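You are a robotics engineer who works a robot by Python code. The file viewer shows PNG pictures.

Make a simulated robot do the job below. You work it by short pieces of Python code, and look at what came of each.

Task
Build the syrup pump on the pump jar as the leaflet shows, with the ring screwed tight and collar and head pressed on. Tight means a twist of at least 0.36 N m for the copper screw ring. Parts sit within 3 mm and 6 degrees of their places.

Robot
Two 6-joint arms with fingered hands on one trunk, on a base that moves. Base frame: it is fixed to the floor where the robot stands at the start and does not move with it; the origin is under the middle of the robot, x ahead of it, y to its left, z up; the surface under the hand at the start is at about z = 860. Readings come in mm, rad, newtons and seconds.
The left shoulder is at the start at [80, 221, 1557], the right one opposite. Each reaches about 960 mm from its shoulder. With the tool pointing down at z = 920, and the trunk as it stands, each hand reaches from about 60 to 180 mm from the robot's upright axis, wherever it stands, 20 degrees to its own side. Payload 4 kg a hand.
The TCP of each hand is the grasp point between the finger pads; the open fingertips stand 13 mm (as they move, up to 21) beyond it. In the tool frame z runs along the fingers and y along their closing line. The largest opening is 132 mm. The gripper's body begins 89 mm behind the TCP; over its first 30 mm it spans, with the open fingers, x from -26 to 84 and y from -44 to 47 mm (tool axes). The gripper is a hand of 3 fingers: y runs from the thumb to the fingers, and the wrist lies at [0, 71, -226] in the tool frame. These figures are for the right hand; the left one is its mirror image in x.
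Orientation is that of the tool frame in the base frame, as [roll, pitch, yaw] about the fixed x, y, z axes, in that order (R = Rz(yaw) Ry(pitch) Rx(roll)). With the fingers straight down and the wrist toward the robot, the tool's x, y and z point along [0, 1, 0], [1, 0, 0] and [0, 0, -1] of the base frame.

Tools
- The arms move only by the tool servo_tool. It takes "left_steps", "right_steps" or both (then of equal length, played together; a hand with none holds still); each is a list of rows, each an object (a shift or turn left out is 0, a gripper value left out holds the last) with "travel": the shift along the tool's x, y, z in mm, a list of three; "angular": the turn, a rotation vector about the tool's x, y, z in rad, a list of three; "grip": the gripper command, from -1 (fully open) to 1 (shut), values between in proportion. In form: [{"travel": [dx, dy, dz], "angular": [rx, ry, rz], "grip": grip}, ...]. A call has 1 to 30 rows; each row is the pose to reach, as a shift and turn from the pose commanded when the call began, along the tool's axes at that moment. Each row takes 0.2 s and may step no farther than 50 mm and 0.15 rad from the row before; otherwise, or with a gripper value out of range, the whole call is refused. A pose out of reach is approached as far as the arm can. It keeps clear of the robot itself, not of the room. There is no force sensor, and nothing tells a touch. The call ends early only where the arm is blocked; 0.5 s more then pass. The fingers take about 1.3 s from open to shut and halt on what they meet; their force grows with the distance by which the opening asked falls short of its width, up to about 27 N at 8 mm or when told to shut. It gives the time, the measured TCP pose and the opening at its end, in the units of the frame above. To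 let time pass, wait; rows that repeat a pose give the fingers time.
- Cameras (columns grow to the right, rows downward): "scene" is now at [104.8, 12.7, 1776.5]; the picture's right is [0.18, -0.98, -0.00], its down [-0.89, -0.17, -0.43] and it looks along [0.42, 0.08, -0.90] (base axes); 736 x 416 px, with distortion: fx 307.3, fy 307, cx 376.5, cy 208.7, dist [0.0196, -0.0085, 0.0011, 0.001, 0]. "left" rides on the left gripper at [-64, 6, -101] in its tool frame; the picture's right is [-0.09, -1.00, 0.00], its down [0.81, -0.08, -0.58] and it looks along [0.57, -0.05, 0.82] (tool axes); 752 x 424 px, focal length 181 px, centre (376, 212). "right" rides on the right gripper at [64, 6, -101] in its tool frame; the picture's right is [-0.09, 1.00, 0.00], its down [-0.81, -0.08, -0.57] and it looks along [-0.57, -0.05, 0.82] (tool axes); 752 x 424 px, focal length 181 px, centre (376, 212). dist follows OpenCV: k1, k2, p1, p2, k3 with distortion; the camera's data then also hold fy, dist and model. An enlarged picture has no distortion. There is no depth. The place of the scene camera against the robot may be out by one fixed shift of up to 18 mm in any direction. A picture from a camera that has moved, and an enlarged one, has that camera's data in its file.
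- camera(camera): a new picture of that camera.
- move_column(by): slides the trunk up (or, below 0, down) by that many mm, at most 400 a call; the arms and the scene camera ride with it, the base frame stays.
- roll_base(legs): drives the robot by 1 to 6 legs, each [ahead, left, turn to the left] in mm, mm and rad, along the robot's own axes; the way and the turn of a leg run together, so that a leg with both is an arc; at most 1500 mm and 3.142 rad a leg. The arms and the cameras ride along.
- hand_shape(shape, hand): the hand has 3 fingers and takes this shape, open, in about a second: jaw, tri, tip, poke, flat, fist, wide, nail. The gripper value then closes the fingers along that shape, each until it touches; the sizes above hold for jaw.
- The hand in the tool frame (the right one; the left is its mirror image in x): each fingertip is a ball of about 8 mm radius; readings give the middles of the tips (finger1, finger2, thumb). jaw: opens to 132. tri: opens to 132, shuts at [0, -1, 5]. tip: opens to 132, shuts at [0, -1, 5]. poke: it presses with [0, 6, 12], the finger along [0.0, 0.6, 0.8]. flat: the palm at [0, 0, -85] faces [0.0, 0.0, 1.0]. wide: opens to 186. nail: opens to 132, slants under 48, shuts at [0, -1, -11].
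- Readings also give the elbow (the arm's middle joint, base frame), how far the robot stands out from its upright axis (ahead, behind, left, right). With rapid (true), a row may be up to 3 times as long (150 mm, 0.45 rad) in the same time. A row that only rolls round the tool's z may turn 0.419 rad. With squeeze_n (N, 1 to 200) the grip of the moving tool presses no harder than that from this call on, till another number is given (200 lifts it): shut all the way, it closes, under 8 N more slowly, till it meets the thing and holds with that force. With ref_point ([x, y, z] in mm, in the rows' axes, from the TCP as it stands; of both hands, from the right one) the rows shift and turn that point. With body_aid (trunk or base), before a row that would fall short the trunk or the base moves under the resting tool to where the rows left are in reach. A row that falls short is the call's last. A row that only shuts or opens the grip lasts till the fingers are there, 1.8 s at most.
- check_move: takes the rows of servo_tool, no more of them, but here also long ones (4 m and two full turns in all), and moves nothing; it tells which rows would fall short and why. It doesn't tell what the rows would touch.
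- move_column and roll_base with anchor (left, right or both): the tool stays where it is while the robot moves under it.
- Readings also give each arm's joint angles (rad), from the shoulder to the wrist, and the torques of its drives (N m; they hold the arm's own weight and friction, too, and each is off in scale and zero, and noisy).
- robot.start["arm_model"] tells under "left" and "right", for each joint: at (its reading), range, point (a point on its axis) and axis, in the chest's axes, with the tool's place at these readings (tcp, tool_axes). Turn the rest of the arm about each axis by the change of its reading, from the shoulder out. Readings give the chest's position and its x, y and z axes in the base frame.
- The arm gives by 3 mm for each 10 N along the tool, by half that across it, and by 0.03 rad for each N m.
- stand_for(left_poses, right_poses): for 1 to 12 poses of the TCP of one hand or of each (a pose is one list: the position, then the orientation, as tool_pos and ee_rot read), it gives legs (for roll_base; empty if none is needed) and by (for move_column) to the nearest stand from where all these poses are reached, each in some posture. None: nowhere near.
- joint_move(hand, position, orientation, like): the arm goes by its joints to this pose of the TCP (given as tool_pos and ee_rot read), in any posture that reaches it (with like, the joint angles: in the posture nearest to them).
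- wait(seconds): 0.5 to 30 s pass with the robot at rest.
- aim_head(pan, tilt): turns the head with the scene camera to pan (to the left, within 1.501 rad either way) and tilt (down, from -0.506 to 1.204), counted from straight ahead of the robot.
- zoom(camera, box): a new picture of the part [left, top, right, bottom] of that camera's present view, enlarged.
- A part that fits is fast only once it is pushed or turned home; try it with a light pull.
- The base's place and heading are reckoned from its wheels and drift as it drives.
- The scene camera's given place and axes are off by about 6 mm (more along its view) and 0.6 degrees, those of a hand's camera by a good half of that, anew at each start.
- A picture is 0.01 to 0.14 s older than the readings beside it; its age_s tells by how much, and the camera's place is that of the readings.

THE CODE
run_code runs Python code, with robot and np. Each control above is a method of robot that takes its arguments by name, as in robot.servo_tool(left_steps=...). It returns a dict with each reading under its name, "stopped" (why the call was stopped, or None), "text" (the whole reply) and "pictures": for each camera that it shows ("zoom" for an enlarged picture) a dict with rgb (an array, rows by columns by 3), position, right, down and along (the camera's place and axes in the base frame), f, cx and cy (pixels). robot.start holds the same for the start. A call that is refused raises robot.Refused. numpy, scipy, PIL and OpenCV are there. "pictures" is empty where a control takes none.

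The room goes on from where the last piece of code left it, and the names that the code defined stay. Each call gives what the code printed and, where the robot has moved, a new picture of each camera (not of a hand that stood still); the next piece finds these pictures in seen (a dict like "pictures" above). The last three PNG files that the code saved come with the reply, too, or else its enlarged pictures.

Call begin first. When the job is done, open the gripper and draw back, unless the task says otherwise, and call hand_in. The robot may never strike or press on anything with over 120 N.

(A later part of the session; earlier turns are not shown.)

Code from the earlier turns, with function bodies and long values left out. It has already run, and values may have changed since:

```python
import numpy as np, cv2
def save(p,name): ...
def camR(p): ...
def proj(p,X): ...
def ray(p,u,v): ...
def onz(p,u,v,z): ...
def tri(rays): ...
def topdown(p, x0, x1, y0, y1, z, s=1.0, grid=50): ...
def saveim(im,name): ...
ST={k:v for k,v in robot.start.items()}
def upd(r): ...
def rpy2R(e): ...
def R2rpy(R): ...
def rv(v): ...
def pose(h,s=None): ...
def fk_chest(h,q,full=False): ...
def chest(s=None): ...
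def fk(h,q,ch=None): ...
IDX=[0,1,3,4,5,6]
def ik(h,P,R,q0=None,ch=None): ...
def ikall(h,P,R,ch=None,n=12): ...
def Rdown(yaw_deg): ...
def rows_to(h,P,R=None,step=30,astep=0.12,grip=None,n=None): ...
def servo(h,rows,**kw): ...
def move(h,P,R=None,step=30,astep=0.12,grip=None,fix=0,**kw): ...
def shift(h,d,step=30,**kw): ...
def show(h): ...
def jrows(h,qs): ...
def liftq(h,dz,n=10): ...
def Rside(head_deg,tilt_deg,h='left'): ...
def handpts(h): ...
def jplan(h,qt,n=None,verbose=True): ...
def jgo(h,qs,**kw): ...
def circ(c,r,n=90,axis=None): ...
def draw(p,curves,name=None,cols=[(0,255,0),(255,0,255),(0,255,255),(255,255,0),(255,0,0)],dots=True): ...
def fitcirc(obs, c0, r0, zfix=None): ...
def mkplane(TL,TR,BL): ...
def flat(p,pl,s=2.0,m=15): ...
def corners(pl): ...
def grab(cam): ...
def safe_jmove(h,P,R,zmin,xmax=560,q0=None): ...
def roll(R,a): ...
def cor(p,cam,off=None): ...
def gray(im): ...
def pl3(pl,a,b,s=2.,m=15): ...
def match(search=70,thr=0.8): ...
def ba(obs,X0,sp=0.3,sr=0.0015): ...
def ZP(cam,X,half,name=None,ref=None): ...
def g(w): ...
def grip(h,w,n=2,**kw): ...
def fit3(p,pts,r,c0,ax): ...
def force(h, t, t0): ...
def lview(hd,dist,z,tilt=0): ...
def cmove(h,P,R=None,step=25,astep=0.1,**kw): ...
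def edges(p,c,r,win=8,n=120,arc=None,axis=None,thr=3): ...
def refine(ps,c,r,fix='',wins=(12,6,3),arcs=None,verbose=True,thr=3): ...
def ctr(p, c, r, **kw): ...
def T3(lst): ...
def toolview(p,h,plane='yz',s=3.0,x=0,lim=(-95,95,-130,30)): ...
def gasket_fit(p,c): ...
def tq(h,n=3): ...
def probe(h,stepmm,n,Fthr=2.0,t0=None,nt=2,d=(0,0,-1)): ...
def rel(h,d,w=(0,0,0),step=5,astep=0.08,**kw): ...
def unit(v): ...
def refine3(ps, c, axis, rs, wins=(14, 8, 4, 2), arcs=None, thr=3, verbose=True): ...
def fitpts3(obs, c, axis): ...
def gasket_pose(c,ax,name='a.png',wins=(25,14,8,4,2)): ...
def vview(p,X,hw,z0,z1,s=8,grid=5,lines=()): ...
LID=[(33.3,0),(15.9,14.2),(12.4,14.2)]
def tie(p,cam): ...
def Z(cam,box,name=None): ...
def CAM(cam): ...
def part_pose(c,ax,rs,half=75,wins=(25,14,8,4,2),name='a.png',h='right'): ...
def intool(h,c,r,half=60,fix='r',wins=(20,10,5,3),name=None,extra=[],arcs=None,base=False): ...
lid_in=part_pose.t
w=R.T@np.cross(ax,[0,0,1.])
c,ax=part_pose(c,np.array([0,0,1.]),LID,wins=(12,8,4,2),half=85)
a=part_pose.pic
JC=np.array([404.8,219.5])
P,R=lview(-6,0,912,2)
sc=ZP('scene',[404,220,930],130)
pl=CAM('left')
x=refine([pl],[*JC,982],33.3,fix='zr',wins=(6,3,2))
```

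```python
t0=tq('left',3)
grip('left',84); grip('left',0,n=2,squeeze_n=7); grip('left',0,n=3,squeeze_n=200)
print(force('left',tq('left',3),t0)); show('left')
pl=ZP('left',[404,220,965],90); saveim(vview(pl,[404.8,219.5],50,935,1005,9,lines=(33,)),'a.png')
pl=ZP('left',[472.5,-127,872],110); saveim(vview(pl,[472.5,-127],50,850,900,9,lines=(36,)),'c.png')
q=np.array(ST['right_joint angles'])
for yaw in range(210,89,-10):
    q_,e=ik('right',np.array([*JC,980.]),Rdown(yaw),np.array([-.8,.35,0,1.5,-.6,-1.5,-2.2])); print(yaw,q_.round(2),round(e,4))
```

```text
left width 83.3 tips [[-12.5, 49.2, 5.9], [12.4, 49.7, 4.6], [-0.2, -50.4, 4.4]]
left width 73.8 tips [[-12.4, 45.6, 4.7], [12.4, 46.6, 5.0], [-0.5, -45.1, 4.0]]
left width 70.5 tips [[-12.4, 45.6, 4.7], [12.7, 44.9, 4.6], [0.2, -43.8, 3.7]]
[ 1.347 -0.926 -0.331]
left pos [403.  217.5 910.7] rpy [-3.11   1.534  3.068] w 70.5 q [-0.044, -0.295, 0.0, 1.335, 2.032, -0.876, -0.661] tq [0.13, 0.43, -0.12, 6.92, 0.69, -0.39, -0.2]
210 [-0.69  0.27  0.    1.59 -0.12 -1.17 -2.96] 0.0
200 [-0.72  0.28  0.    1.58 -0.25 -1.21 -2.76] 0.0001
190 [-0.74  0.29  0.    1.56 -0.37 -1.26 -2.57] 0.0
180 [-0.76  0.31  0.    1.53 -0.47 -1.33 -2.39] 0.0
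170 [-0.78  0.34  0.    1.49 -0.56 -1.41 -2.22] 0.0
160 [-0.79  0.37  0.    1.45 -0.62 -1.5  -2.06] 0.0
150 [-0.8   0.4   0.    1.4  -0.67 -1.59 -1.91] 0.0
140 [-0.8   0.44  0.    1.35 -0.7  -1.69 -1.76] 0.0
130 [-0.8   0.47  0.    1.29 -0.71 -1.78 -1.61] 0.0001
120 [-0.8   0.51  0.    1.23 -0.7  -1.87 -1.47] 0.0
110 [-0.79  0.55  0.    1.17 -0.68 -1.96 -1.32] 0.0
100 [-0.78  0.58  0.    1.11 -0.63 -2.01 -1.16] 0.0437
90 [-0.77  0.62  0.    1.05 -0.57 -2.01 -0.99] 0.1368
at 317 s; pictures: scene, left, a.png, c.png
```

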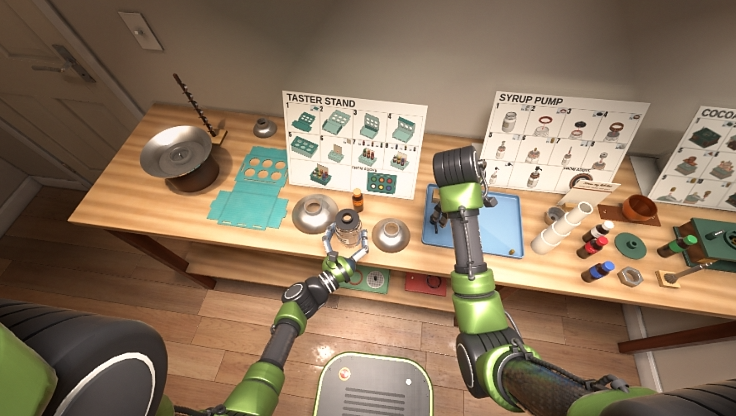

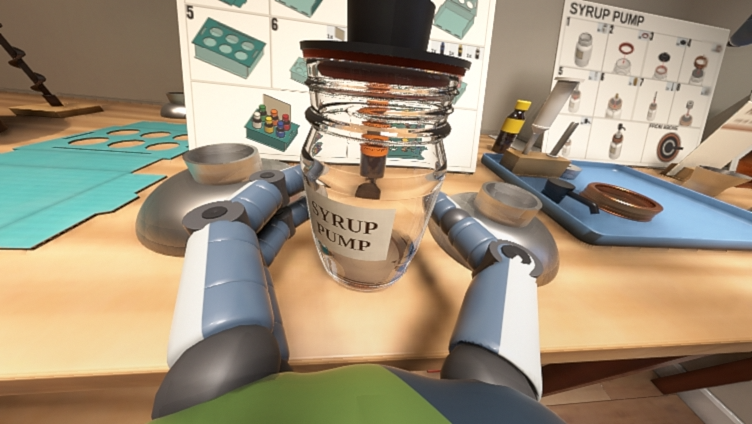

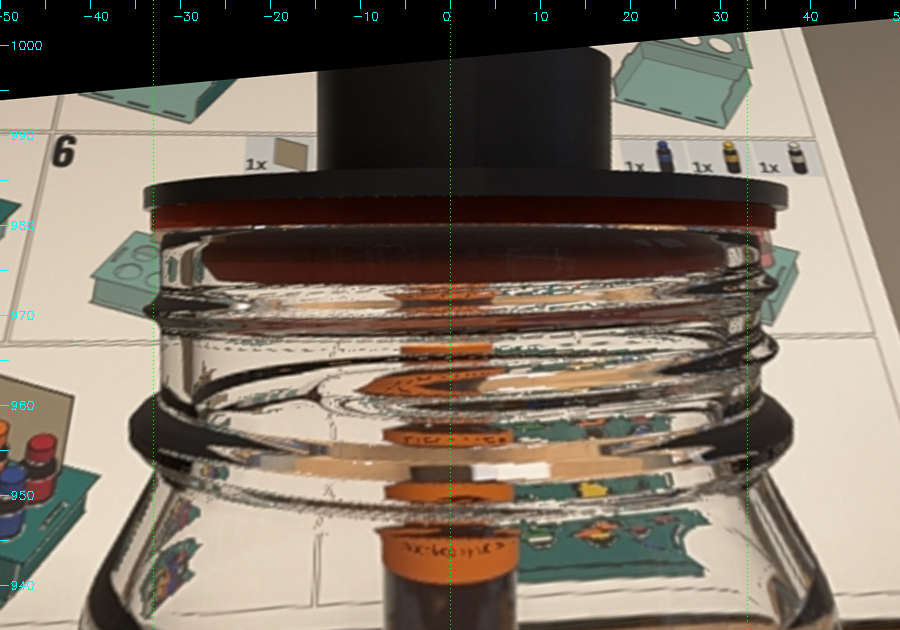

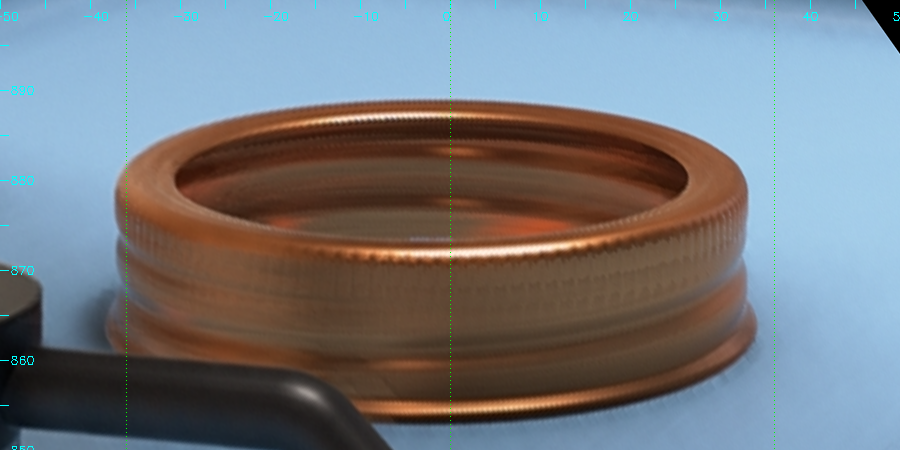

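```python
grip('right',82)
cmove('right',[474,-126,990],Rdown(125),step=20); cmove('right',[474,-126,905],Rdown(125),step=12); show('right')
t,x,a=intool('right',[474.3,-126.2,879.5],28.3,fix='z',base=True,wins=(16,8,4,2),extra=[(35.2,-2),(36.2,-16)],half=70)
```

```text
right width 81.7 tips [[12.4, 48.9, 5.9], [-11.7, 48.8, 5.0], [-0.3, -50.8, 4.1]]
right pos [ 473.1 -125.4  906.4] rpy [ 3.138 -0.001 -2.533] w 81.7 q [-0.115, 0.195, 0.0, 1.482, -0.616, -1.349, -2.025] tq [0.61, 11.27, -0.25, 6.47, -0.26, -0.02, 0.35]
in tool [-0.51 -1.1  27.23] r 28.57 base [ 473.98 -126.48  879.5 ]
at 322 s; pictures: scene, right, a.png
```

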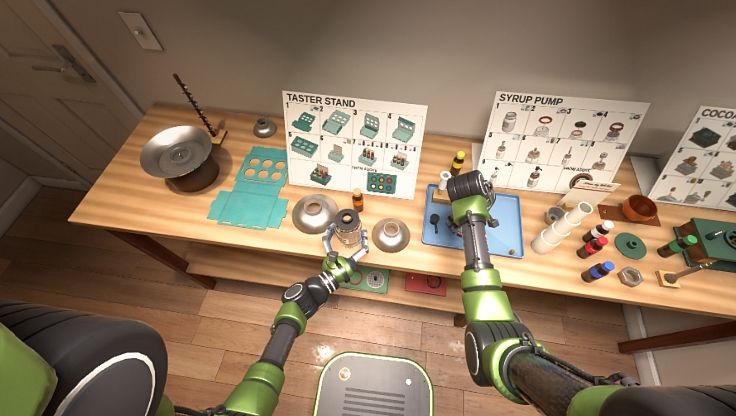

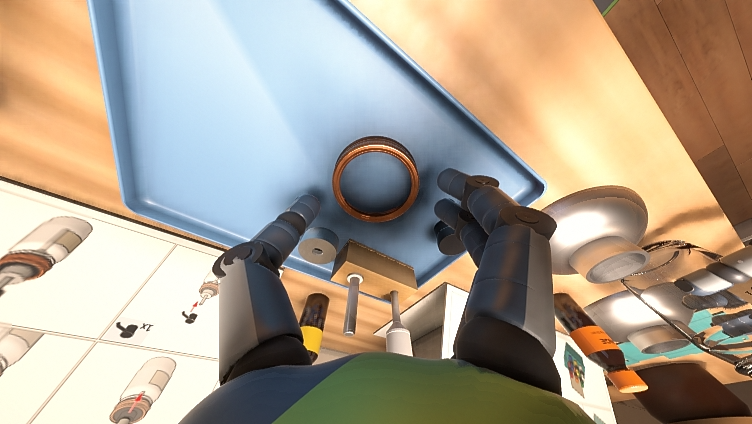

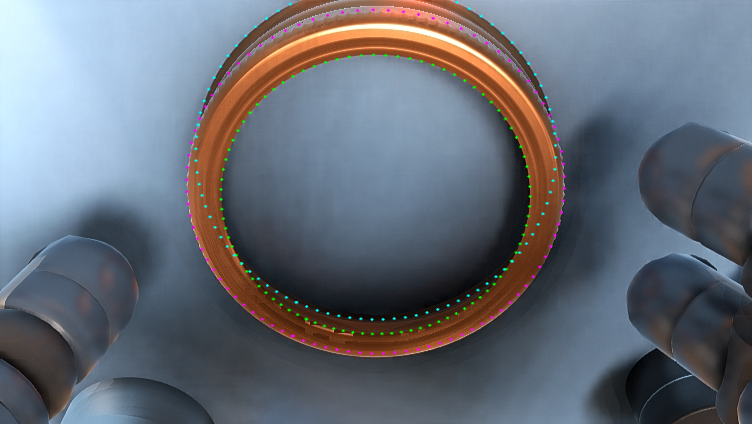

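```python
rel('right',[t[0],t[1]-0.2,26.6],step=5); show('right')
t,x,a=intool('right',[474,-126.4,879.5],28.57,fix='r',base=True,wins=(16,8,4,2),extra=[(35.2,-2),(36.2,-16)],half=70,name='b.png')
grip('right',74,n=1); grip('right',0,n=2,squeeze_n=7); grip('right',0,n=2,squeeze_n=14)
rel('right',[0,0,-20],step=4); print(ST['right_gripper_width'])
RING=[(28.57,0)]
c,ax=part_pose(x[:3]+[0,0,20],np.array([0,0,1.]),RING,wins=(14,8,4,2)); ring_in=part_pose.t; ring_ax=part_pose.ax
pl=ZP('left',[474,-126,892],110); saveim(vview(pl,[474,-126.4],50,860,920,9,lines=(36,)),'c.png')
```

```text
right pos [ 474.9 -127.4  879.6] rpy [ 3.138 -0.001 -2.533] w 81.7 q [-0.112, 0.202, 0.0, 1.393, -0.628, -1.279, -1.977] tq [0.65, 11.77, 0.51, 6.11, -0.21, -0.06, 0.33]
in tool [0.04 1.15 0.3 ] r 28.57 base [ 474.16 -126.67  878.78]
right width 74.5 tips [[12.3, 45.0, 4.8], [-11.5, 45.2, 4.8], [0.5, -47.8, 3.7]]
right width 65.6 tips [[11.9, 41.4, 5.4], [-11.9, 41.0, 5.1], [-0.3, -42.2, 3.5]]
right width 64.2 tips [[12.2, 39.9, 5.4], [-11.5, 39.9, 5.5], [0.4, -41.1, 4.1]]
64.2
  c [ 475.37 -127.49  900.4 ] axis [-0.012  0.001  1.   ] tilt 0.7 med 0.002
  in tool [-0.15  0.34 -0.23] [ 0.01   0.011 -1.   ]
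at 329 s; pictures: scene, right, b.png, a.png, c.png
```

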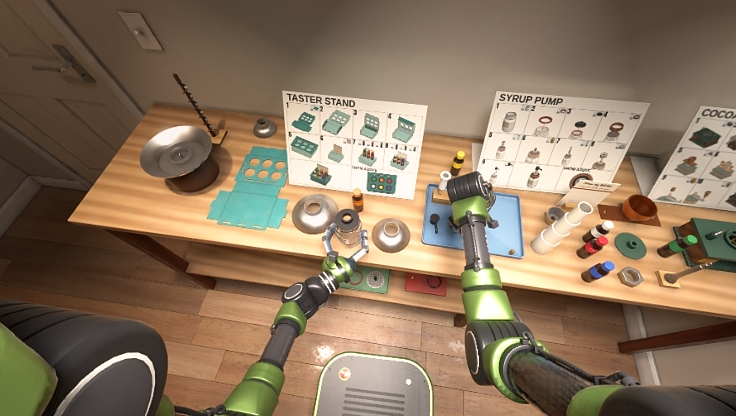

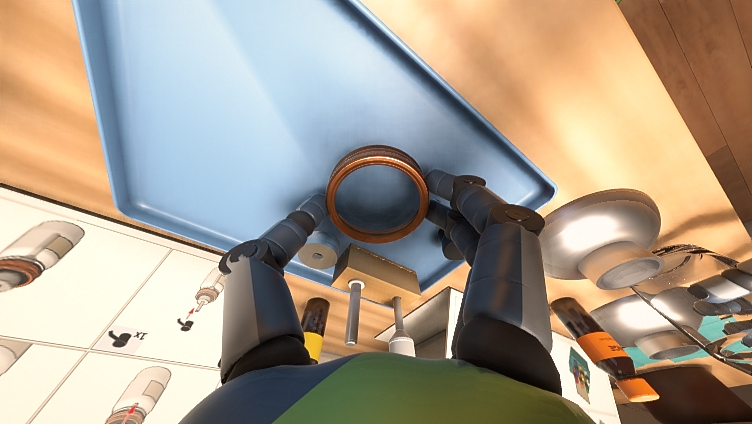

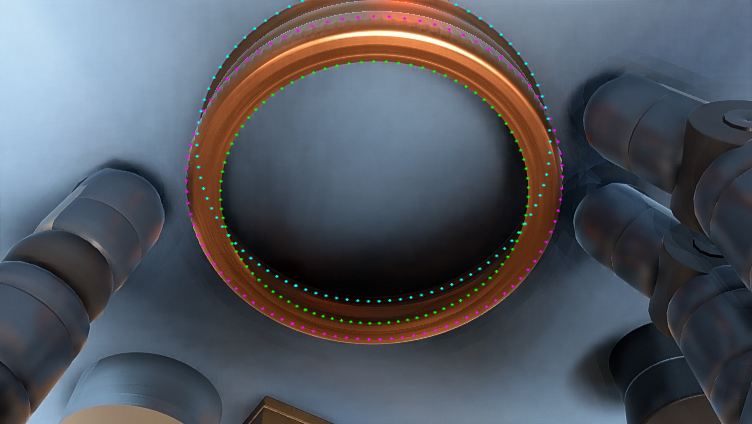

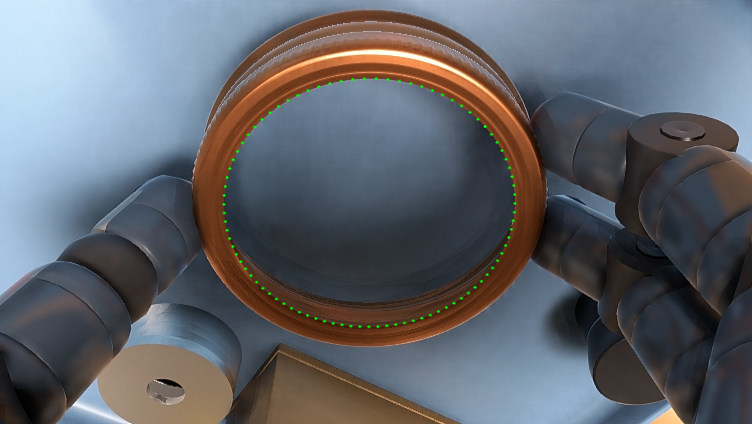

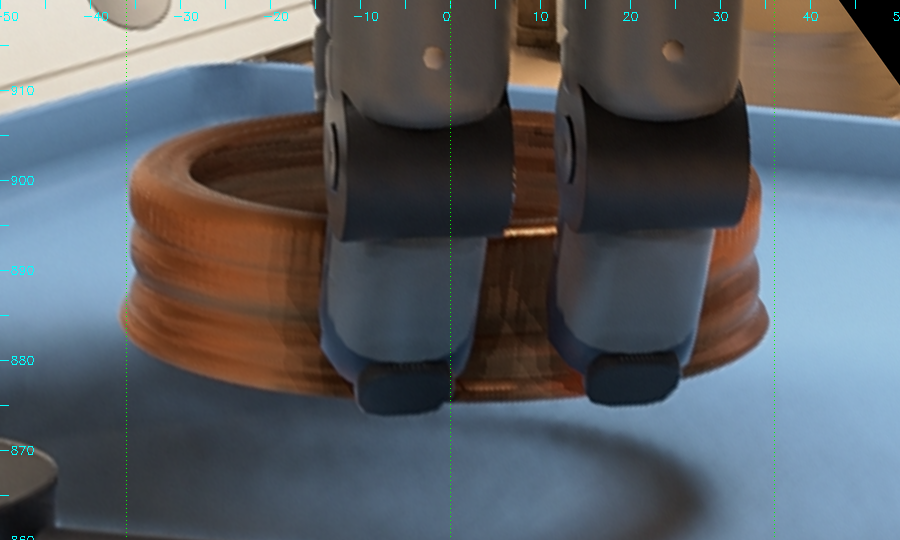

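```python
cmove('right',[470,-120,1000],step=15); cmove('right',[440,-40,1045],Rdown(150),step=22)
Rj=Rdown(205)
cmove('right',[404,219,1045],Rj,step=25); cmove('right',[404,219,1008],Rj,step=8); show('right')
P,R=pose('right'); c,ax=part_pose(P+R@ring_in,np.array([0,0,1.]),RING,wins=(10,6,4,2)); ring_in=part_pose.t
a=part_pose.pic; x=refine([a],[404,218.8,996.4],12.4,fix='zr',wins=(20,10,5,2)); x2=refine([a],x[:3],15.9,fix='zr',wins=(5,3,2))
draw(a,[circ(c,28.57,axis=ax),circ(x[:3],12.4),circ(x2[:3],15.9)],'a.png')
pl=ZP('left',[404,220,975],90); saveim(vview(pl,[404.8,219.5],50,935,1005,9,lines=(33,)),'c.png')
```

```text
right pos [ 402.5  219.6 1005.7] rpy [-3.136  0.003 -1.135] w 64.1 q [-0.712, 0.274, 0.0, 1.665, -0.185, -1.26, -2.868] tq [-0.19, 13.1, 0.33, 6.47, 0.11, 0.27, 0.3]
  c [ 403.64  216.76 1009.21] axis [0.007 0.    1.   ] tilt 0.4 med 0.006
  in tool [ 1.64  0.25 -2.97] [ 0.    -0.012 -1.   ]
  c [402.46 219.88 996.4 ] r 12.4 n [120] med 0.045
  c [402.45 219.83 996.4 ] r 15.9 n [117] med 0.101
at 336 s; pictures: scene, right, a.png, c.png
```

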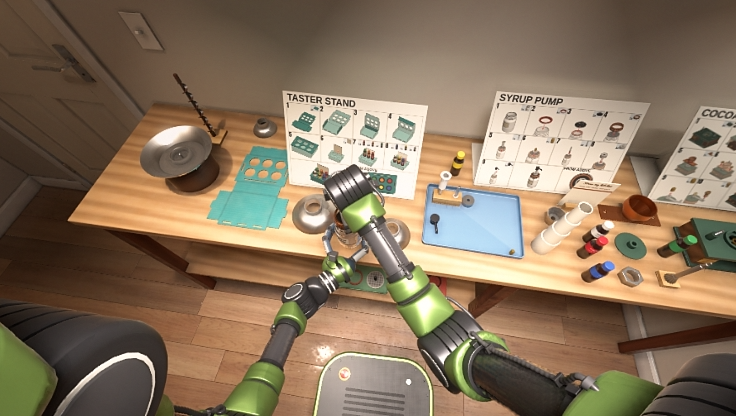

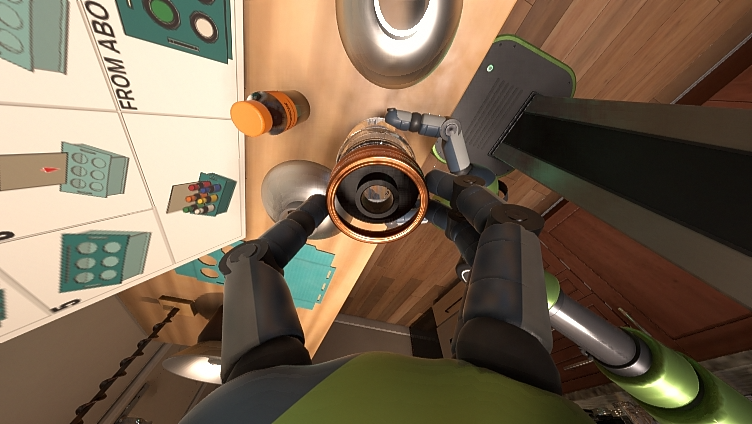

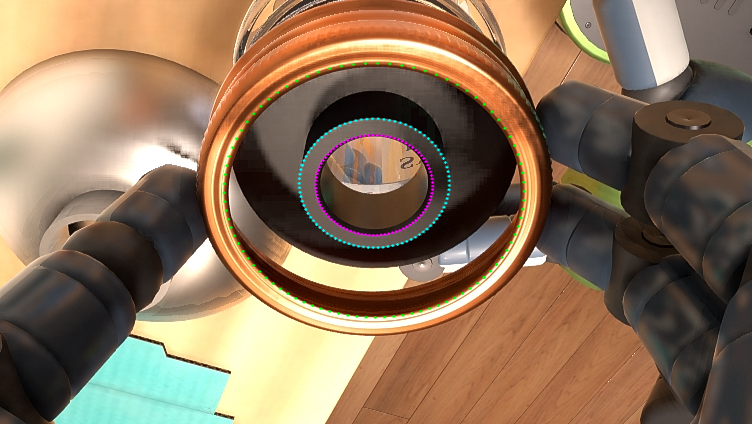

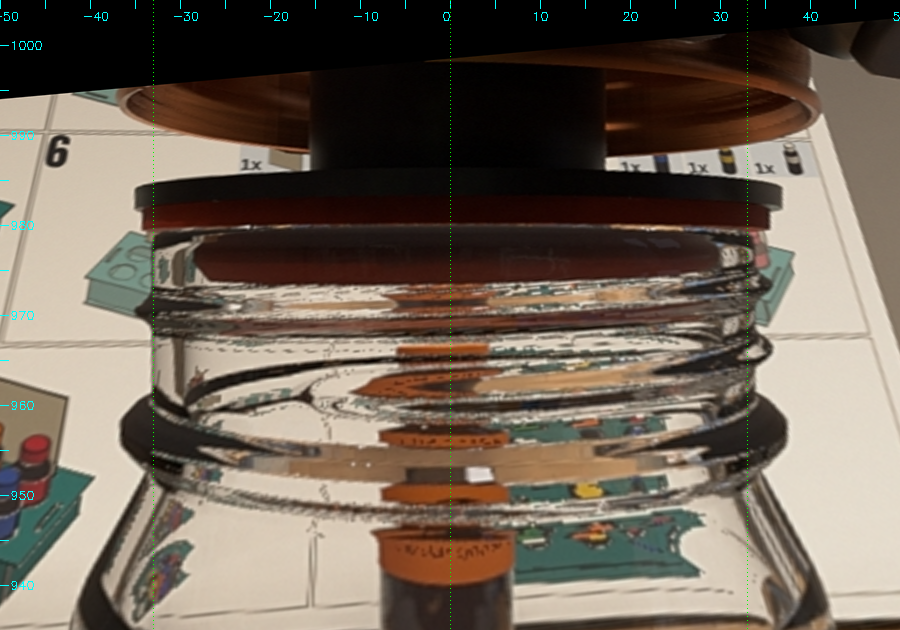

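```python
ring_in=np.array([-0.15,0.34,-0.23])
shift('right',[0.1,1.4,-4],step=2)
def lv(name='c.png',z0=945,z1=1005):
    pl=ZP('left',[404,220,975],90); im=vview(pl,[404.8,219.5],50,z0,z1,9,lines=(33,)); saveim(im,name); return im
lv('b.png')
print(probe('right',1.5,14,2.5))
lv('c.png'); ZP('right',[404,219,985],75,'a.png');
```

```text
1.5 [402.8, 219.2, 999.7] [-0.2  0.1 -0.1]
  3.0 [403.6, 218.7, 998.6] [-0.3 -0.2  0.3]
  4.5 [404.3, 219.3, 997.4] [-0.4 -0.8  2. ]
  6.0 [403.5, 218.6, 997.2] [-0.7 -0.2  3. ]
(6.0, array([-0.708, -0.243,  3.003]))
at 343 s; pictures: scene, right, b.png, c.png, a.png
```

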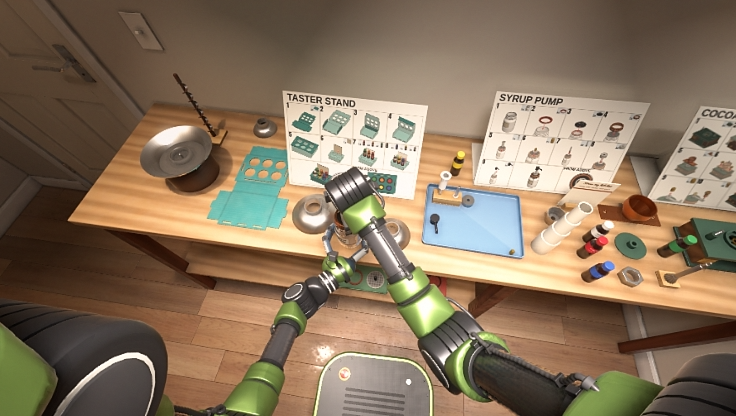

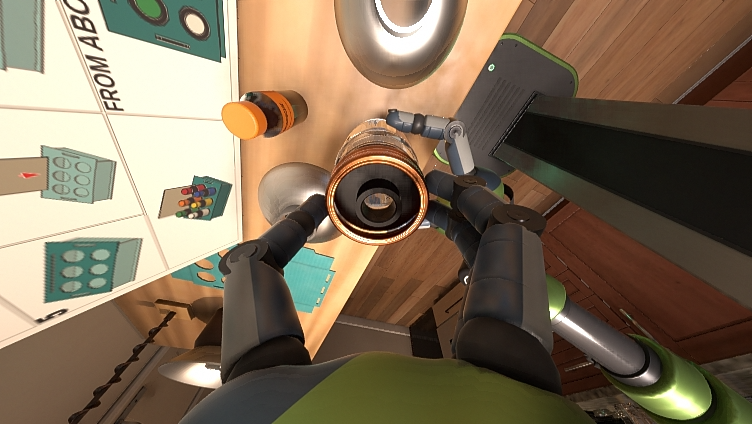

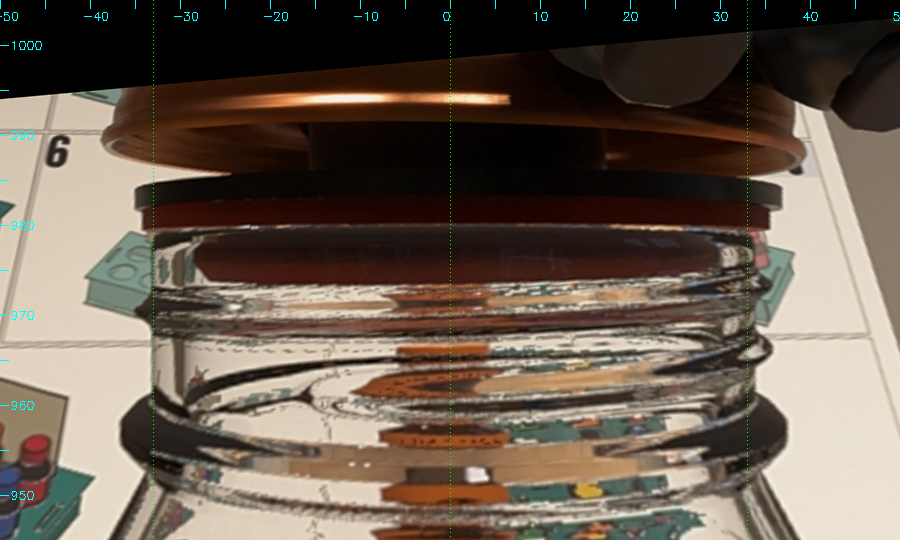

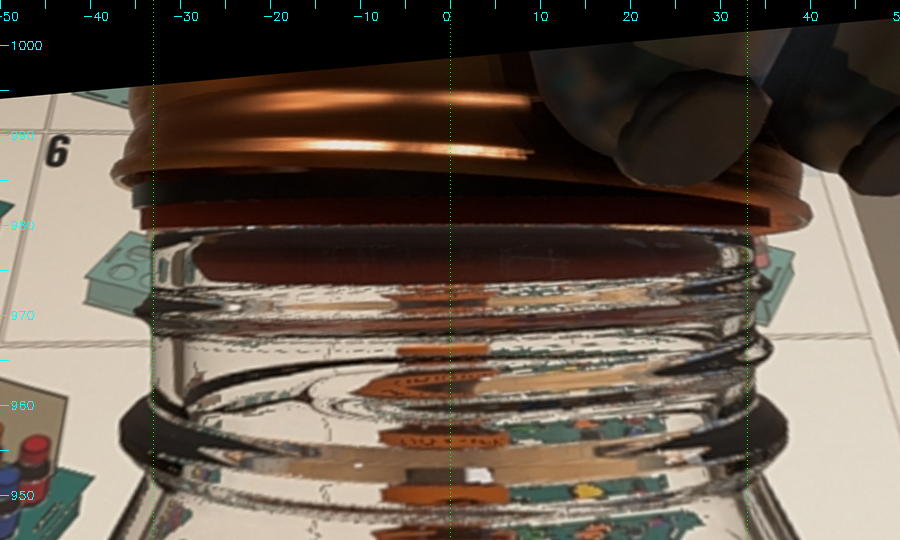

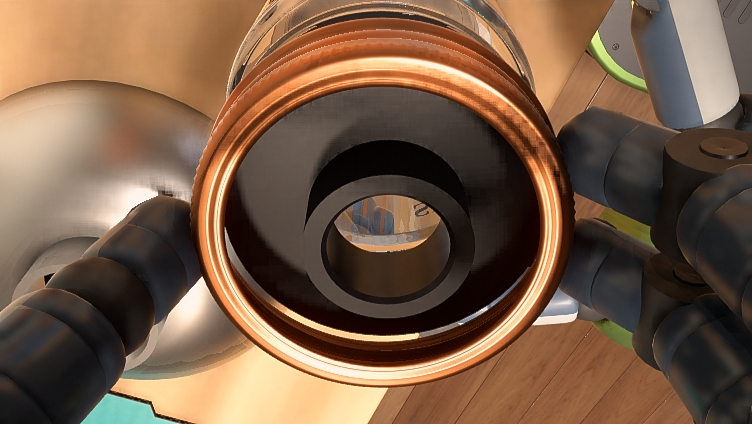

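```python
shift('right',[0,0,1.2],step=2)
shift('right',[-0.5,1.3,0],step=1)
lv('b.png')
print(probe('right',1.2,10,2.5))
lv('c.png'); ZP('right',[404,219,985],75,'a.png');
```

```text
1.2 [402.7, 220.5, 995.7] [ 0.  -0.1 -0.2]
  2.4 [403.2, 221.8, 996.3] [-0.  -0.  -0.5]
  3.6 [402.7, 220.1, 996.8] [-0.3 -0.   0.5]
  4.8 [401.3, 221.7, 993.6] [-0.2  0.1  0.1]
  6.0 [401.8, 222.2, 991.8] [-0.2 -0.   0.4]
  7.2 [402.3, 220.7, 992.0] [-0.2  0.1 -0. ]
  8.4 [402.6, 220.6, 989.3] [ 0.1 -1.7  0.9]
  9.6 [401.9, 221.7, 988.1] [-0.1 -2.5 -0.4]
  10.8 [402.3, 221.2, 987.7] [-0.6 -2.5  2.9]
(10.799999999999999, array([-0.555, -2.501,  2.934]))
at 356 s; pictures: scene, right, b.png, c.png, a.png
```

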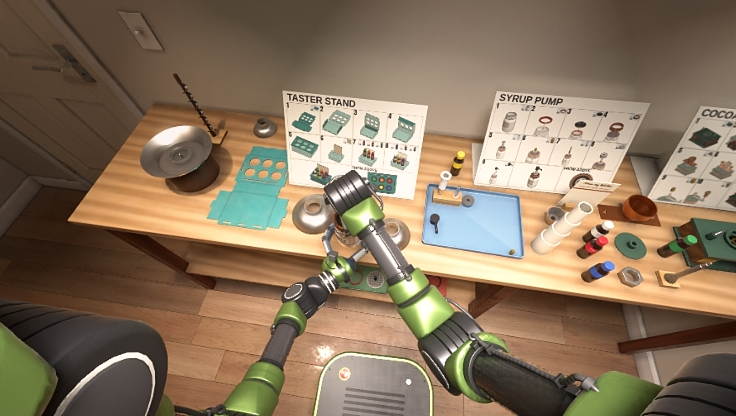

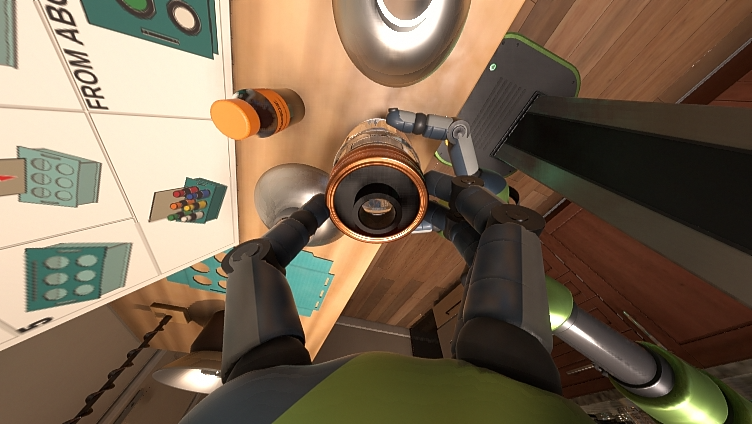

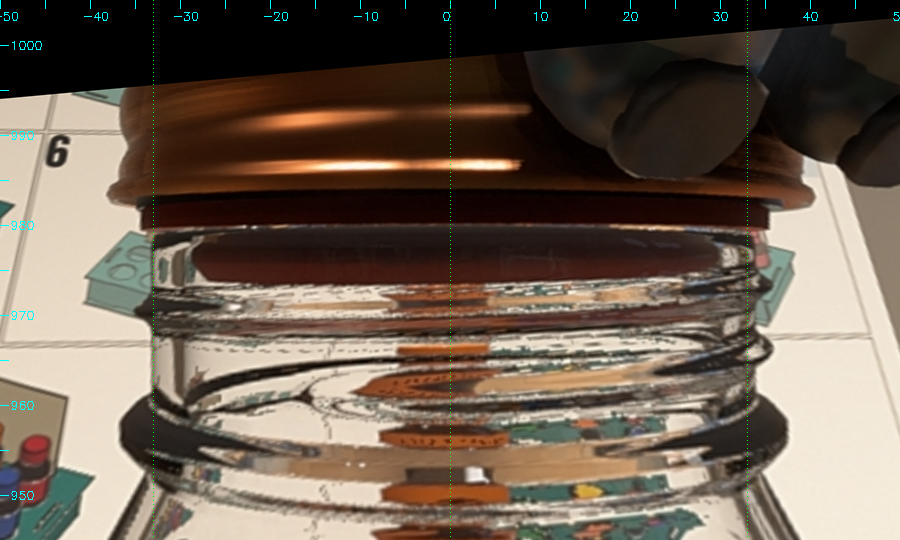

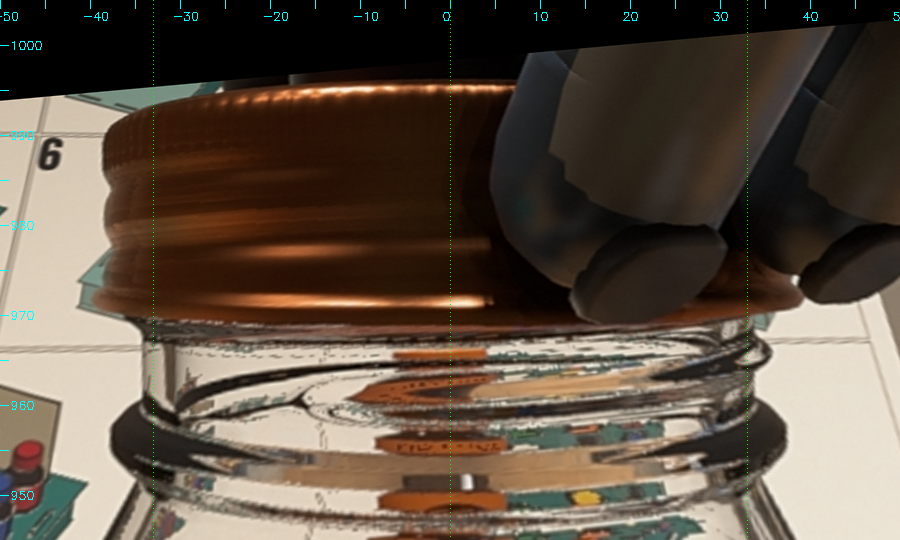

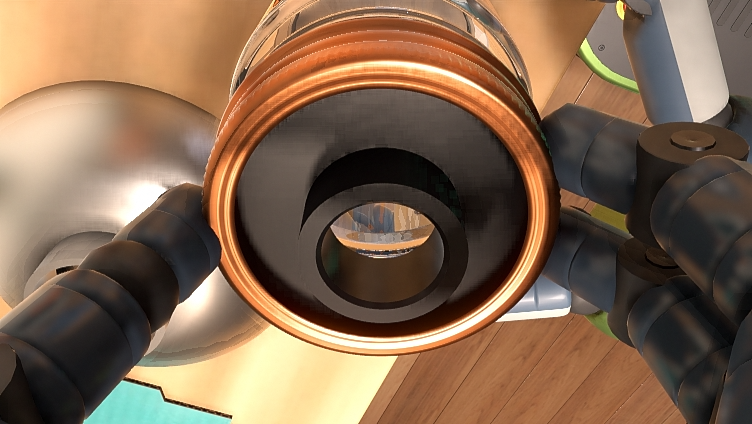

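```python
SIG=np.array([.3,.4,.25,.05,.05,.04])
def wrench(h,dt,at=None,cov=False):
    # external force (N) and moment (N m, about the point at) on the hand
    p,R,pts,axs=fk(h,ST[h+'_joint angles']); at=p if at is None else np.array(at,float)+(p-pose(h)[0])
    J=np.array([np.r_[np.cross(axs[i],at-pts[i])/1000,axs[i]] for i in IDX]); Ji=np.linalg.inv(J)
    if cov: return np.sqrt(((Ji*SIG)**2).sum(1))
    return -Ji@np.array(dt)[IDX]
print('sd left',wrench('left',None,[*JC,912],True),'sd right',wrench('right',None,None,True))
shift('right',[0,-1.0,0],step=1)
def both(n=4):
    A=[];B=[]
    for i in range(n):
        upd(robot.wait(seconds=0.5)); A.append(ST['left_joint torques']); B.append(ST['right_joint torques'])
    return np.mean(A,0),np.mean(B,0)
tl0,tr0=both(8); print(tl0,tr0)
def yawof(h='right'):
    R=pose(h)[1]; return np.degrees(np.arctan2(R[1,1],R[0,1]))%360
def turn(deg,feed,step=5,ref=None):
    n=max(1,int(np.ceil(abs(deg)/step)))
    return servo('right',[{'travel':[0,0,feed*i/n],'angular':[0,0,np.radians(deg)*i/n]} for i in range(1,n+1)],ref_point=list(ring_in if ref is None else ref))
ims=[]
for k in range(3):
    turn(15,0.25); tl,tr=both(2)
    print('yaw %.1f'%yawof(),ST['right_tool_pos'],'left W',wrench('left',tl-tl0,[*JC,912]).round(2),'right W',wrench('right',tr-tr0).round(2))
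lv('c.png'); ZP('right',[404,219,985],75,'a.png');
```

```text
sd left [1.042 1.505 1.43  0.144 0.324 0.365] sd right [1.138 1.04  0.607 0.234 0.253 0.079]
[-0.496  0.756 -0.209  7.231  0.53  -0.681 -0.186] [ 0.229 12.129  0.291  6.177  0.265  0.165  0.319]
yaw 190.4 [402.2, 218.5, 988.8] left W [-0.72 -0.76 -0.33 -0.04 -0.1  -0.22] right W [ 0.35  0.25 -0.41  0.24 -0.23  0.09]
yaw 175.2 [402.6, 218.4, 988.4] left W [-0.33 -1.5  -0.54 -0.   -0.06 -0.1 ] right W [-3.12 -1.77  1.14  0.86 -0.58  0.47]
yaw 160.0 [402.3, 219.6, 986.5] left W [-0.17 -2.   -0.67 -0.05 -0.07 -0.16] right W [-4.62 -2.84  0.47  1.31 -1.18  0.72]
at 366 s; pictures: scene, right, c.png, a.png
```

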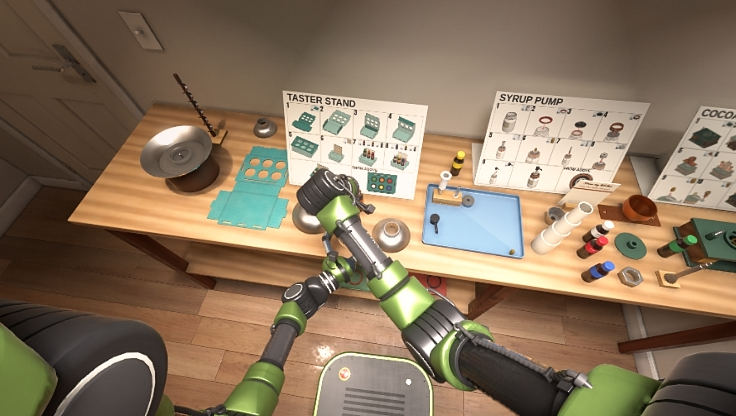

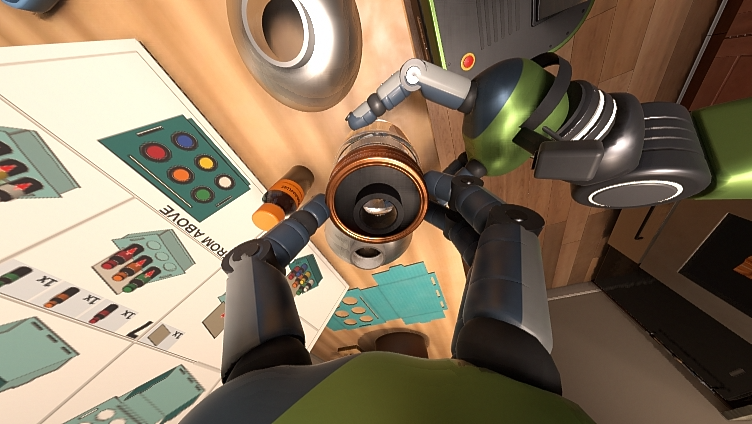

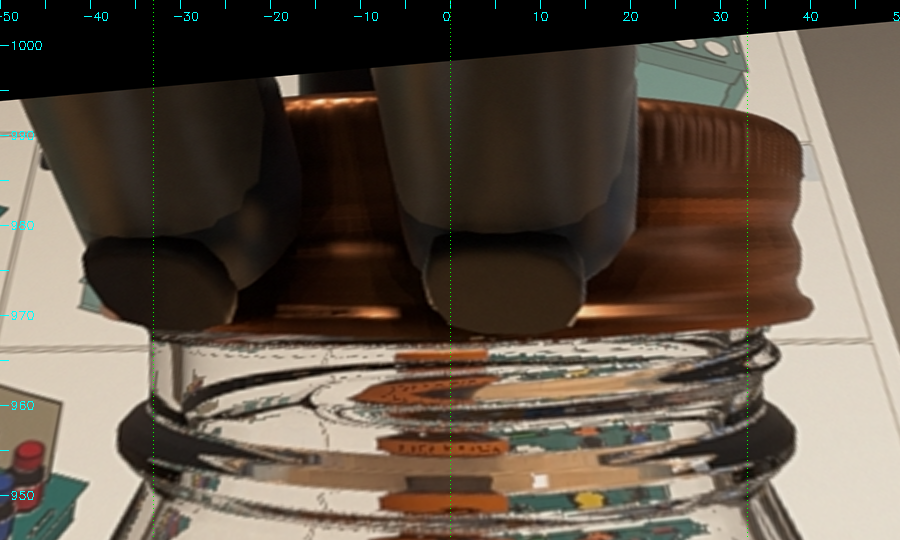

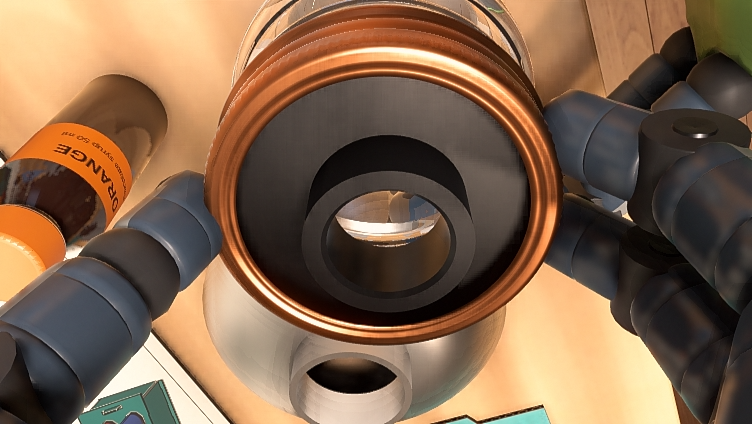

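```python
def ringz():
    pl=ZP('left',[404,220,975],90); return vview(pl,[404.8,219.5],50,950,1000,7,lines=(33,))
for k in range(3):
    turn(15,0.27); tl,tr=both(1)
    print('yaw %.1f'%yawof(),ST['right_tool_pos'],'left W',wrench('left',tl-tl0,[*JC,912]).round(2))
tl,tg=both(5); i1=ringz()
servo('right',[{'grip':g(w)} for w in (68,72,78,80,80)]); tl2,tf=both(5); print('right W (gripped - free)',wrench('right',tg-tf).round(2),'left',wrench('left',tl-tl2,[*JC,912]).round(2))
i2=ringz(); saveim(np.concatenate([i1,i2],0),'c.png'); ZP('right',[404,219,985],75,'a.png'); show('right')
```

```text
yaw 145.0 [402.4, 219.7, 986.3] left W [-0.58 -2.52 -0.29 -0.   -0.04  0.06]
yaw 130.1 [402.4, 219.7, 986.0] left W [-0.53 -1.56 -0.37 -0.04 -0.07 -0.17]
yaw 115.0 [402.5, 220.3, 986.6] left W [-0.96 -1.39  0.87  0.11  0.26  0.1 ]
right W (gripped - free) [-0.06 -0.26  2.41 -0.18 -0.04  0.05] left [-0.4   0.06  0.16  0.05  0.11  0.12]
right pos [401.1 221.4 985.2] rpy [ 3.137 -0.002 -2.704] w 78.6 q [-0.801, 0.517, 0.0, 1.236, -0.695, -1.941, -1.405] tq [0.26, 17.32, 0.39, 6.01, -0.19, -0.41, 0.31]
at 378 s; pictures: scene, right, c.png, a.png
```

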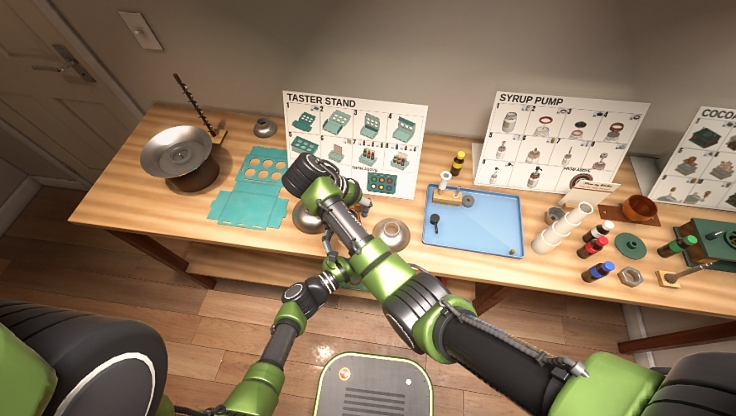

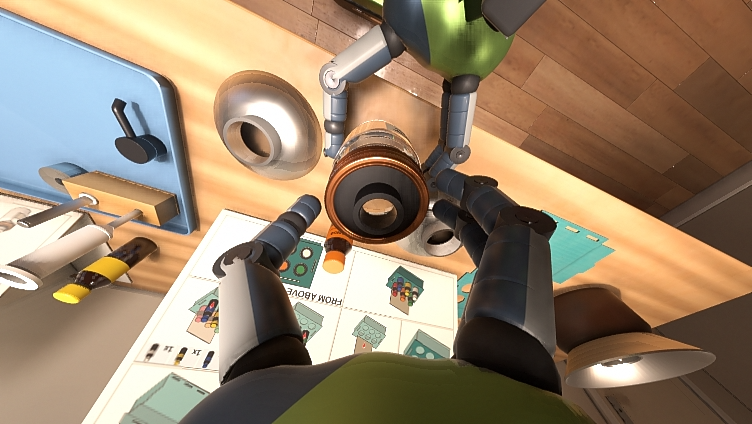

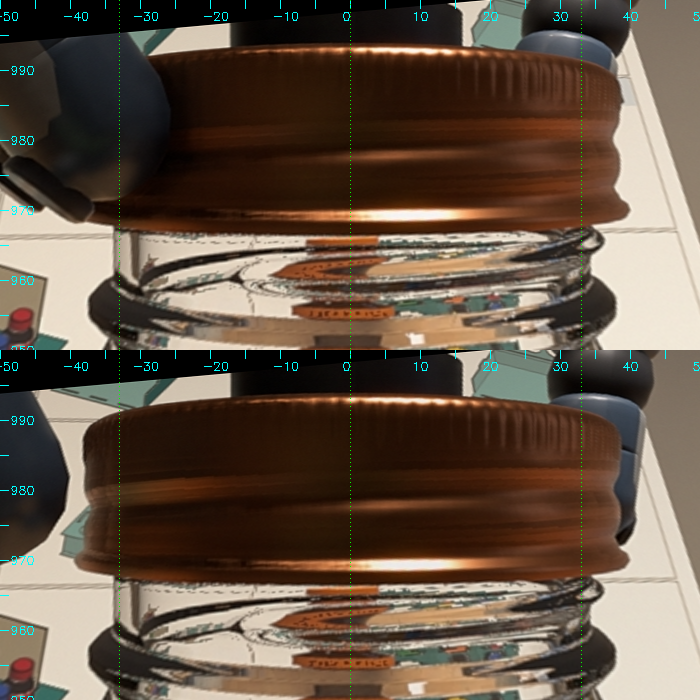

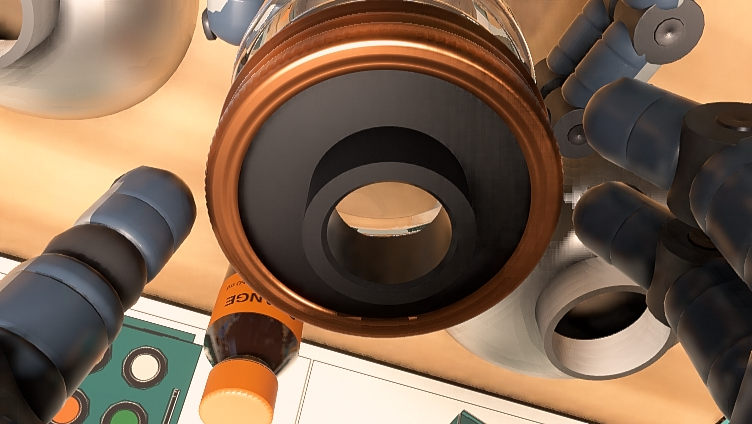

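```python
def ringfit(zg):
    P,R=pose('right'); a=ZP('right',[403,219.5,zg],75)
    b=refine([a],[403,219.5,996.4],12.4,fix='r',wins=(25,12,6,3),verbose=False)
    x=refine([a],[b[0],b[1],zg],28.57,fix='zr',wins=(12,6,3),verbose=False)
    t=a['R'].T@(x[:3]-a['P']); print('boss',b[:3].round(2),'ring',x[:3].round(2),'in tool',t.round(2))
    draw(a,[circ(x[:3],28.57),circ(b[:3],12.4)],'a.png'); return t
t=ringfit(987)
rel('right',[t[0],t[1]-0.2,0])
ring_in=np.array([0,0.2,0])
turn(-90,0,step=7.5); print(yawof()); t=ringfit(987)
BASE={}
for k in range(7):
    if k: turn(15,0)
    BASE[k]=both(4)[1]
turn(-90,0,step=7.5); print(yawof()); t=ringfit(987)
```

```text
boss [406.47 222.71 988.21] ring [407.01 223.46 987.  ] in tool [-5.98  0.89 -1.7 ]
205.02658603216466
boss [401.99 220.86 995.81] ring [401.78 219.19 987.  ] in tool [-0.49  6.86 -0.54]
205.19810836205295
boss [401.76 221.26 995.89] ring [401.75 219.69 987.  ] in tool [-0.27  7.25 -1.15]
at 406 s; pictures: scene, right, a.png
```

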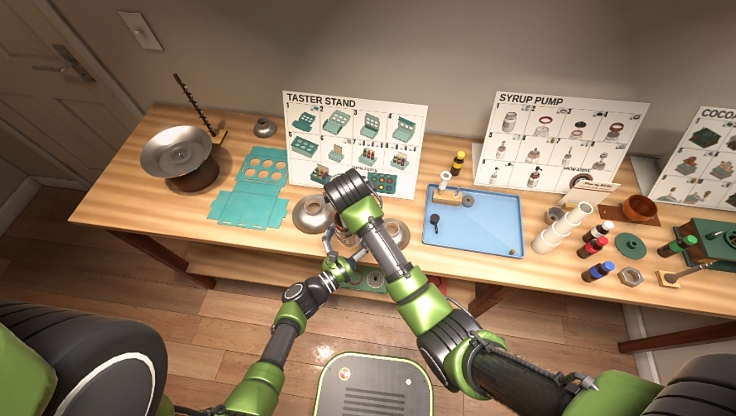

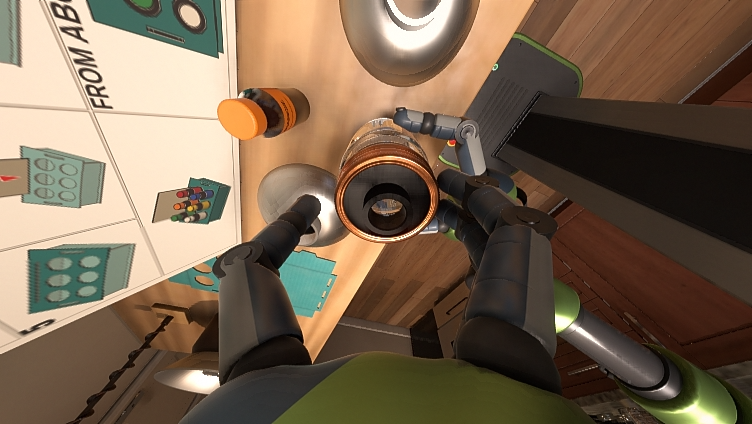

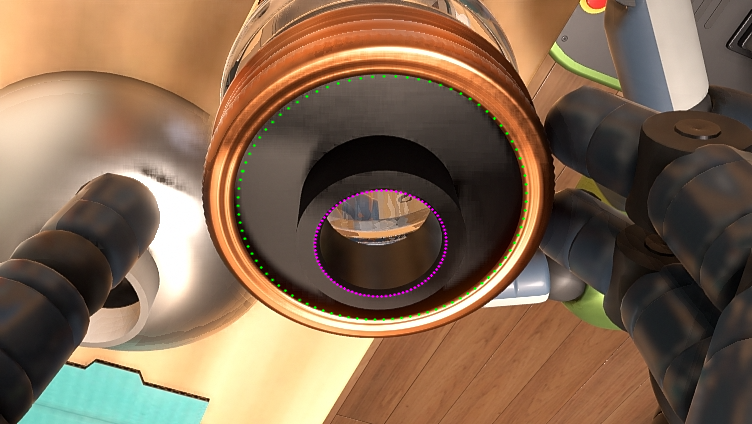

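```python
def ringfit(zg,c=(402.3,219.8)):
    a=ZP('right',[*c,zg],75)
    x=refine([a],[*c,zg],28.57,fix='zr',wins=(16,8,4,2),verbose=False)
    t=a['R'].T@(x[:3]-a['P']); print('ring',x[:3].round(2),'in tool',t.round(2))
    draw(a,[circ(x[:3],28.57),circ(x[:3]-[0,0,2],35.2)],'a.png'); return t
rel('right',[-0.3,6.9,0]); t=ringfit(987)
for k in range(7):
    if k: turn(15,0)
    BASE[k]=both(4)[1]
t=ringfit(987)
turn(-90,0,step=7.5); print(yawof()); t=ringfit(987)
saveim(ringz(),'c.png')
```

```text
ring [401.47 219.72 987.  ] in tool [ 0.15  0.21 -0.95]
ring [402.76 219.2  987.  ] in tool [-0.64 -0.17 -0.46]
204.96955339412526
ring [402.93 219.76 987.  ] in tool [ 0.44 -1.45 -0.17]
at 431 s; pictures: scene, right, a.png, c.png
```

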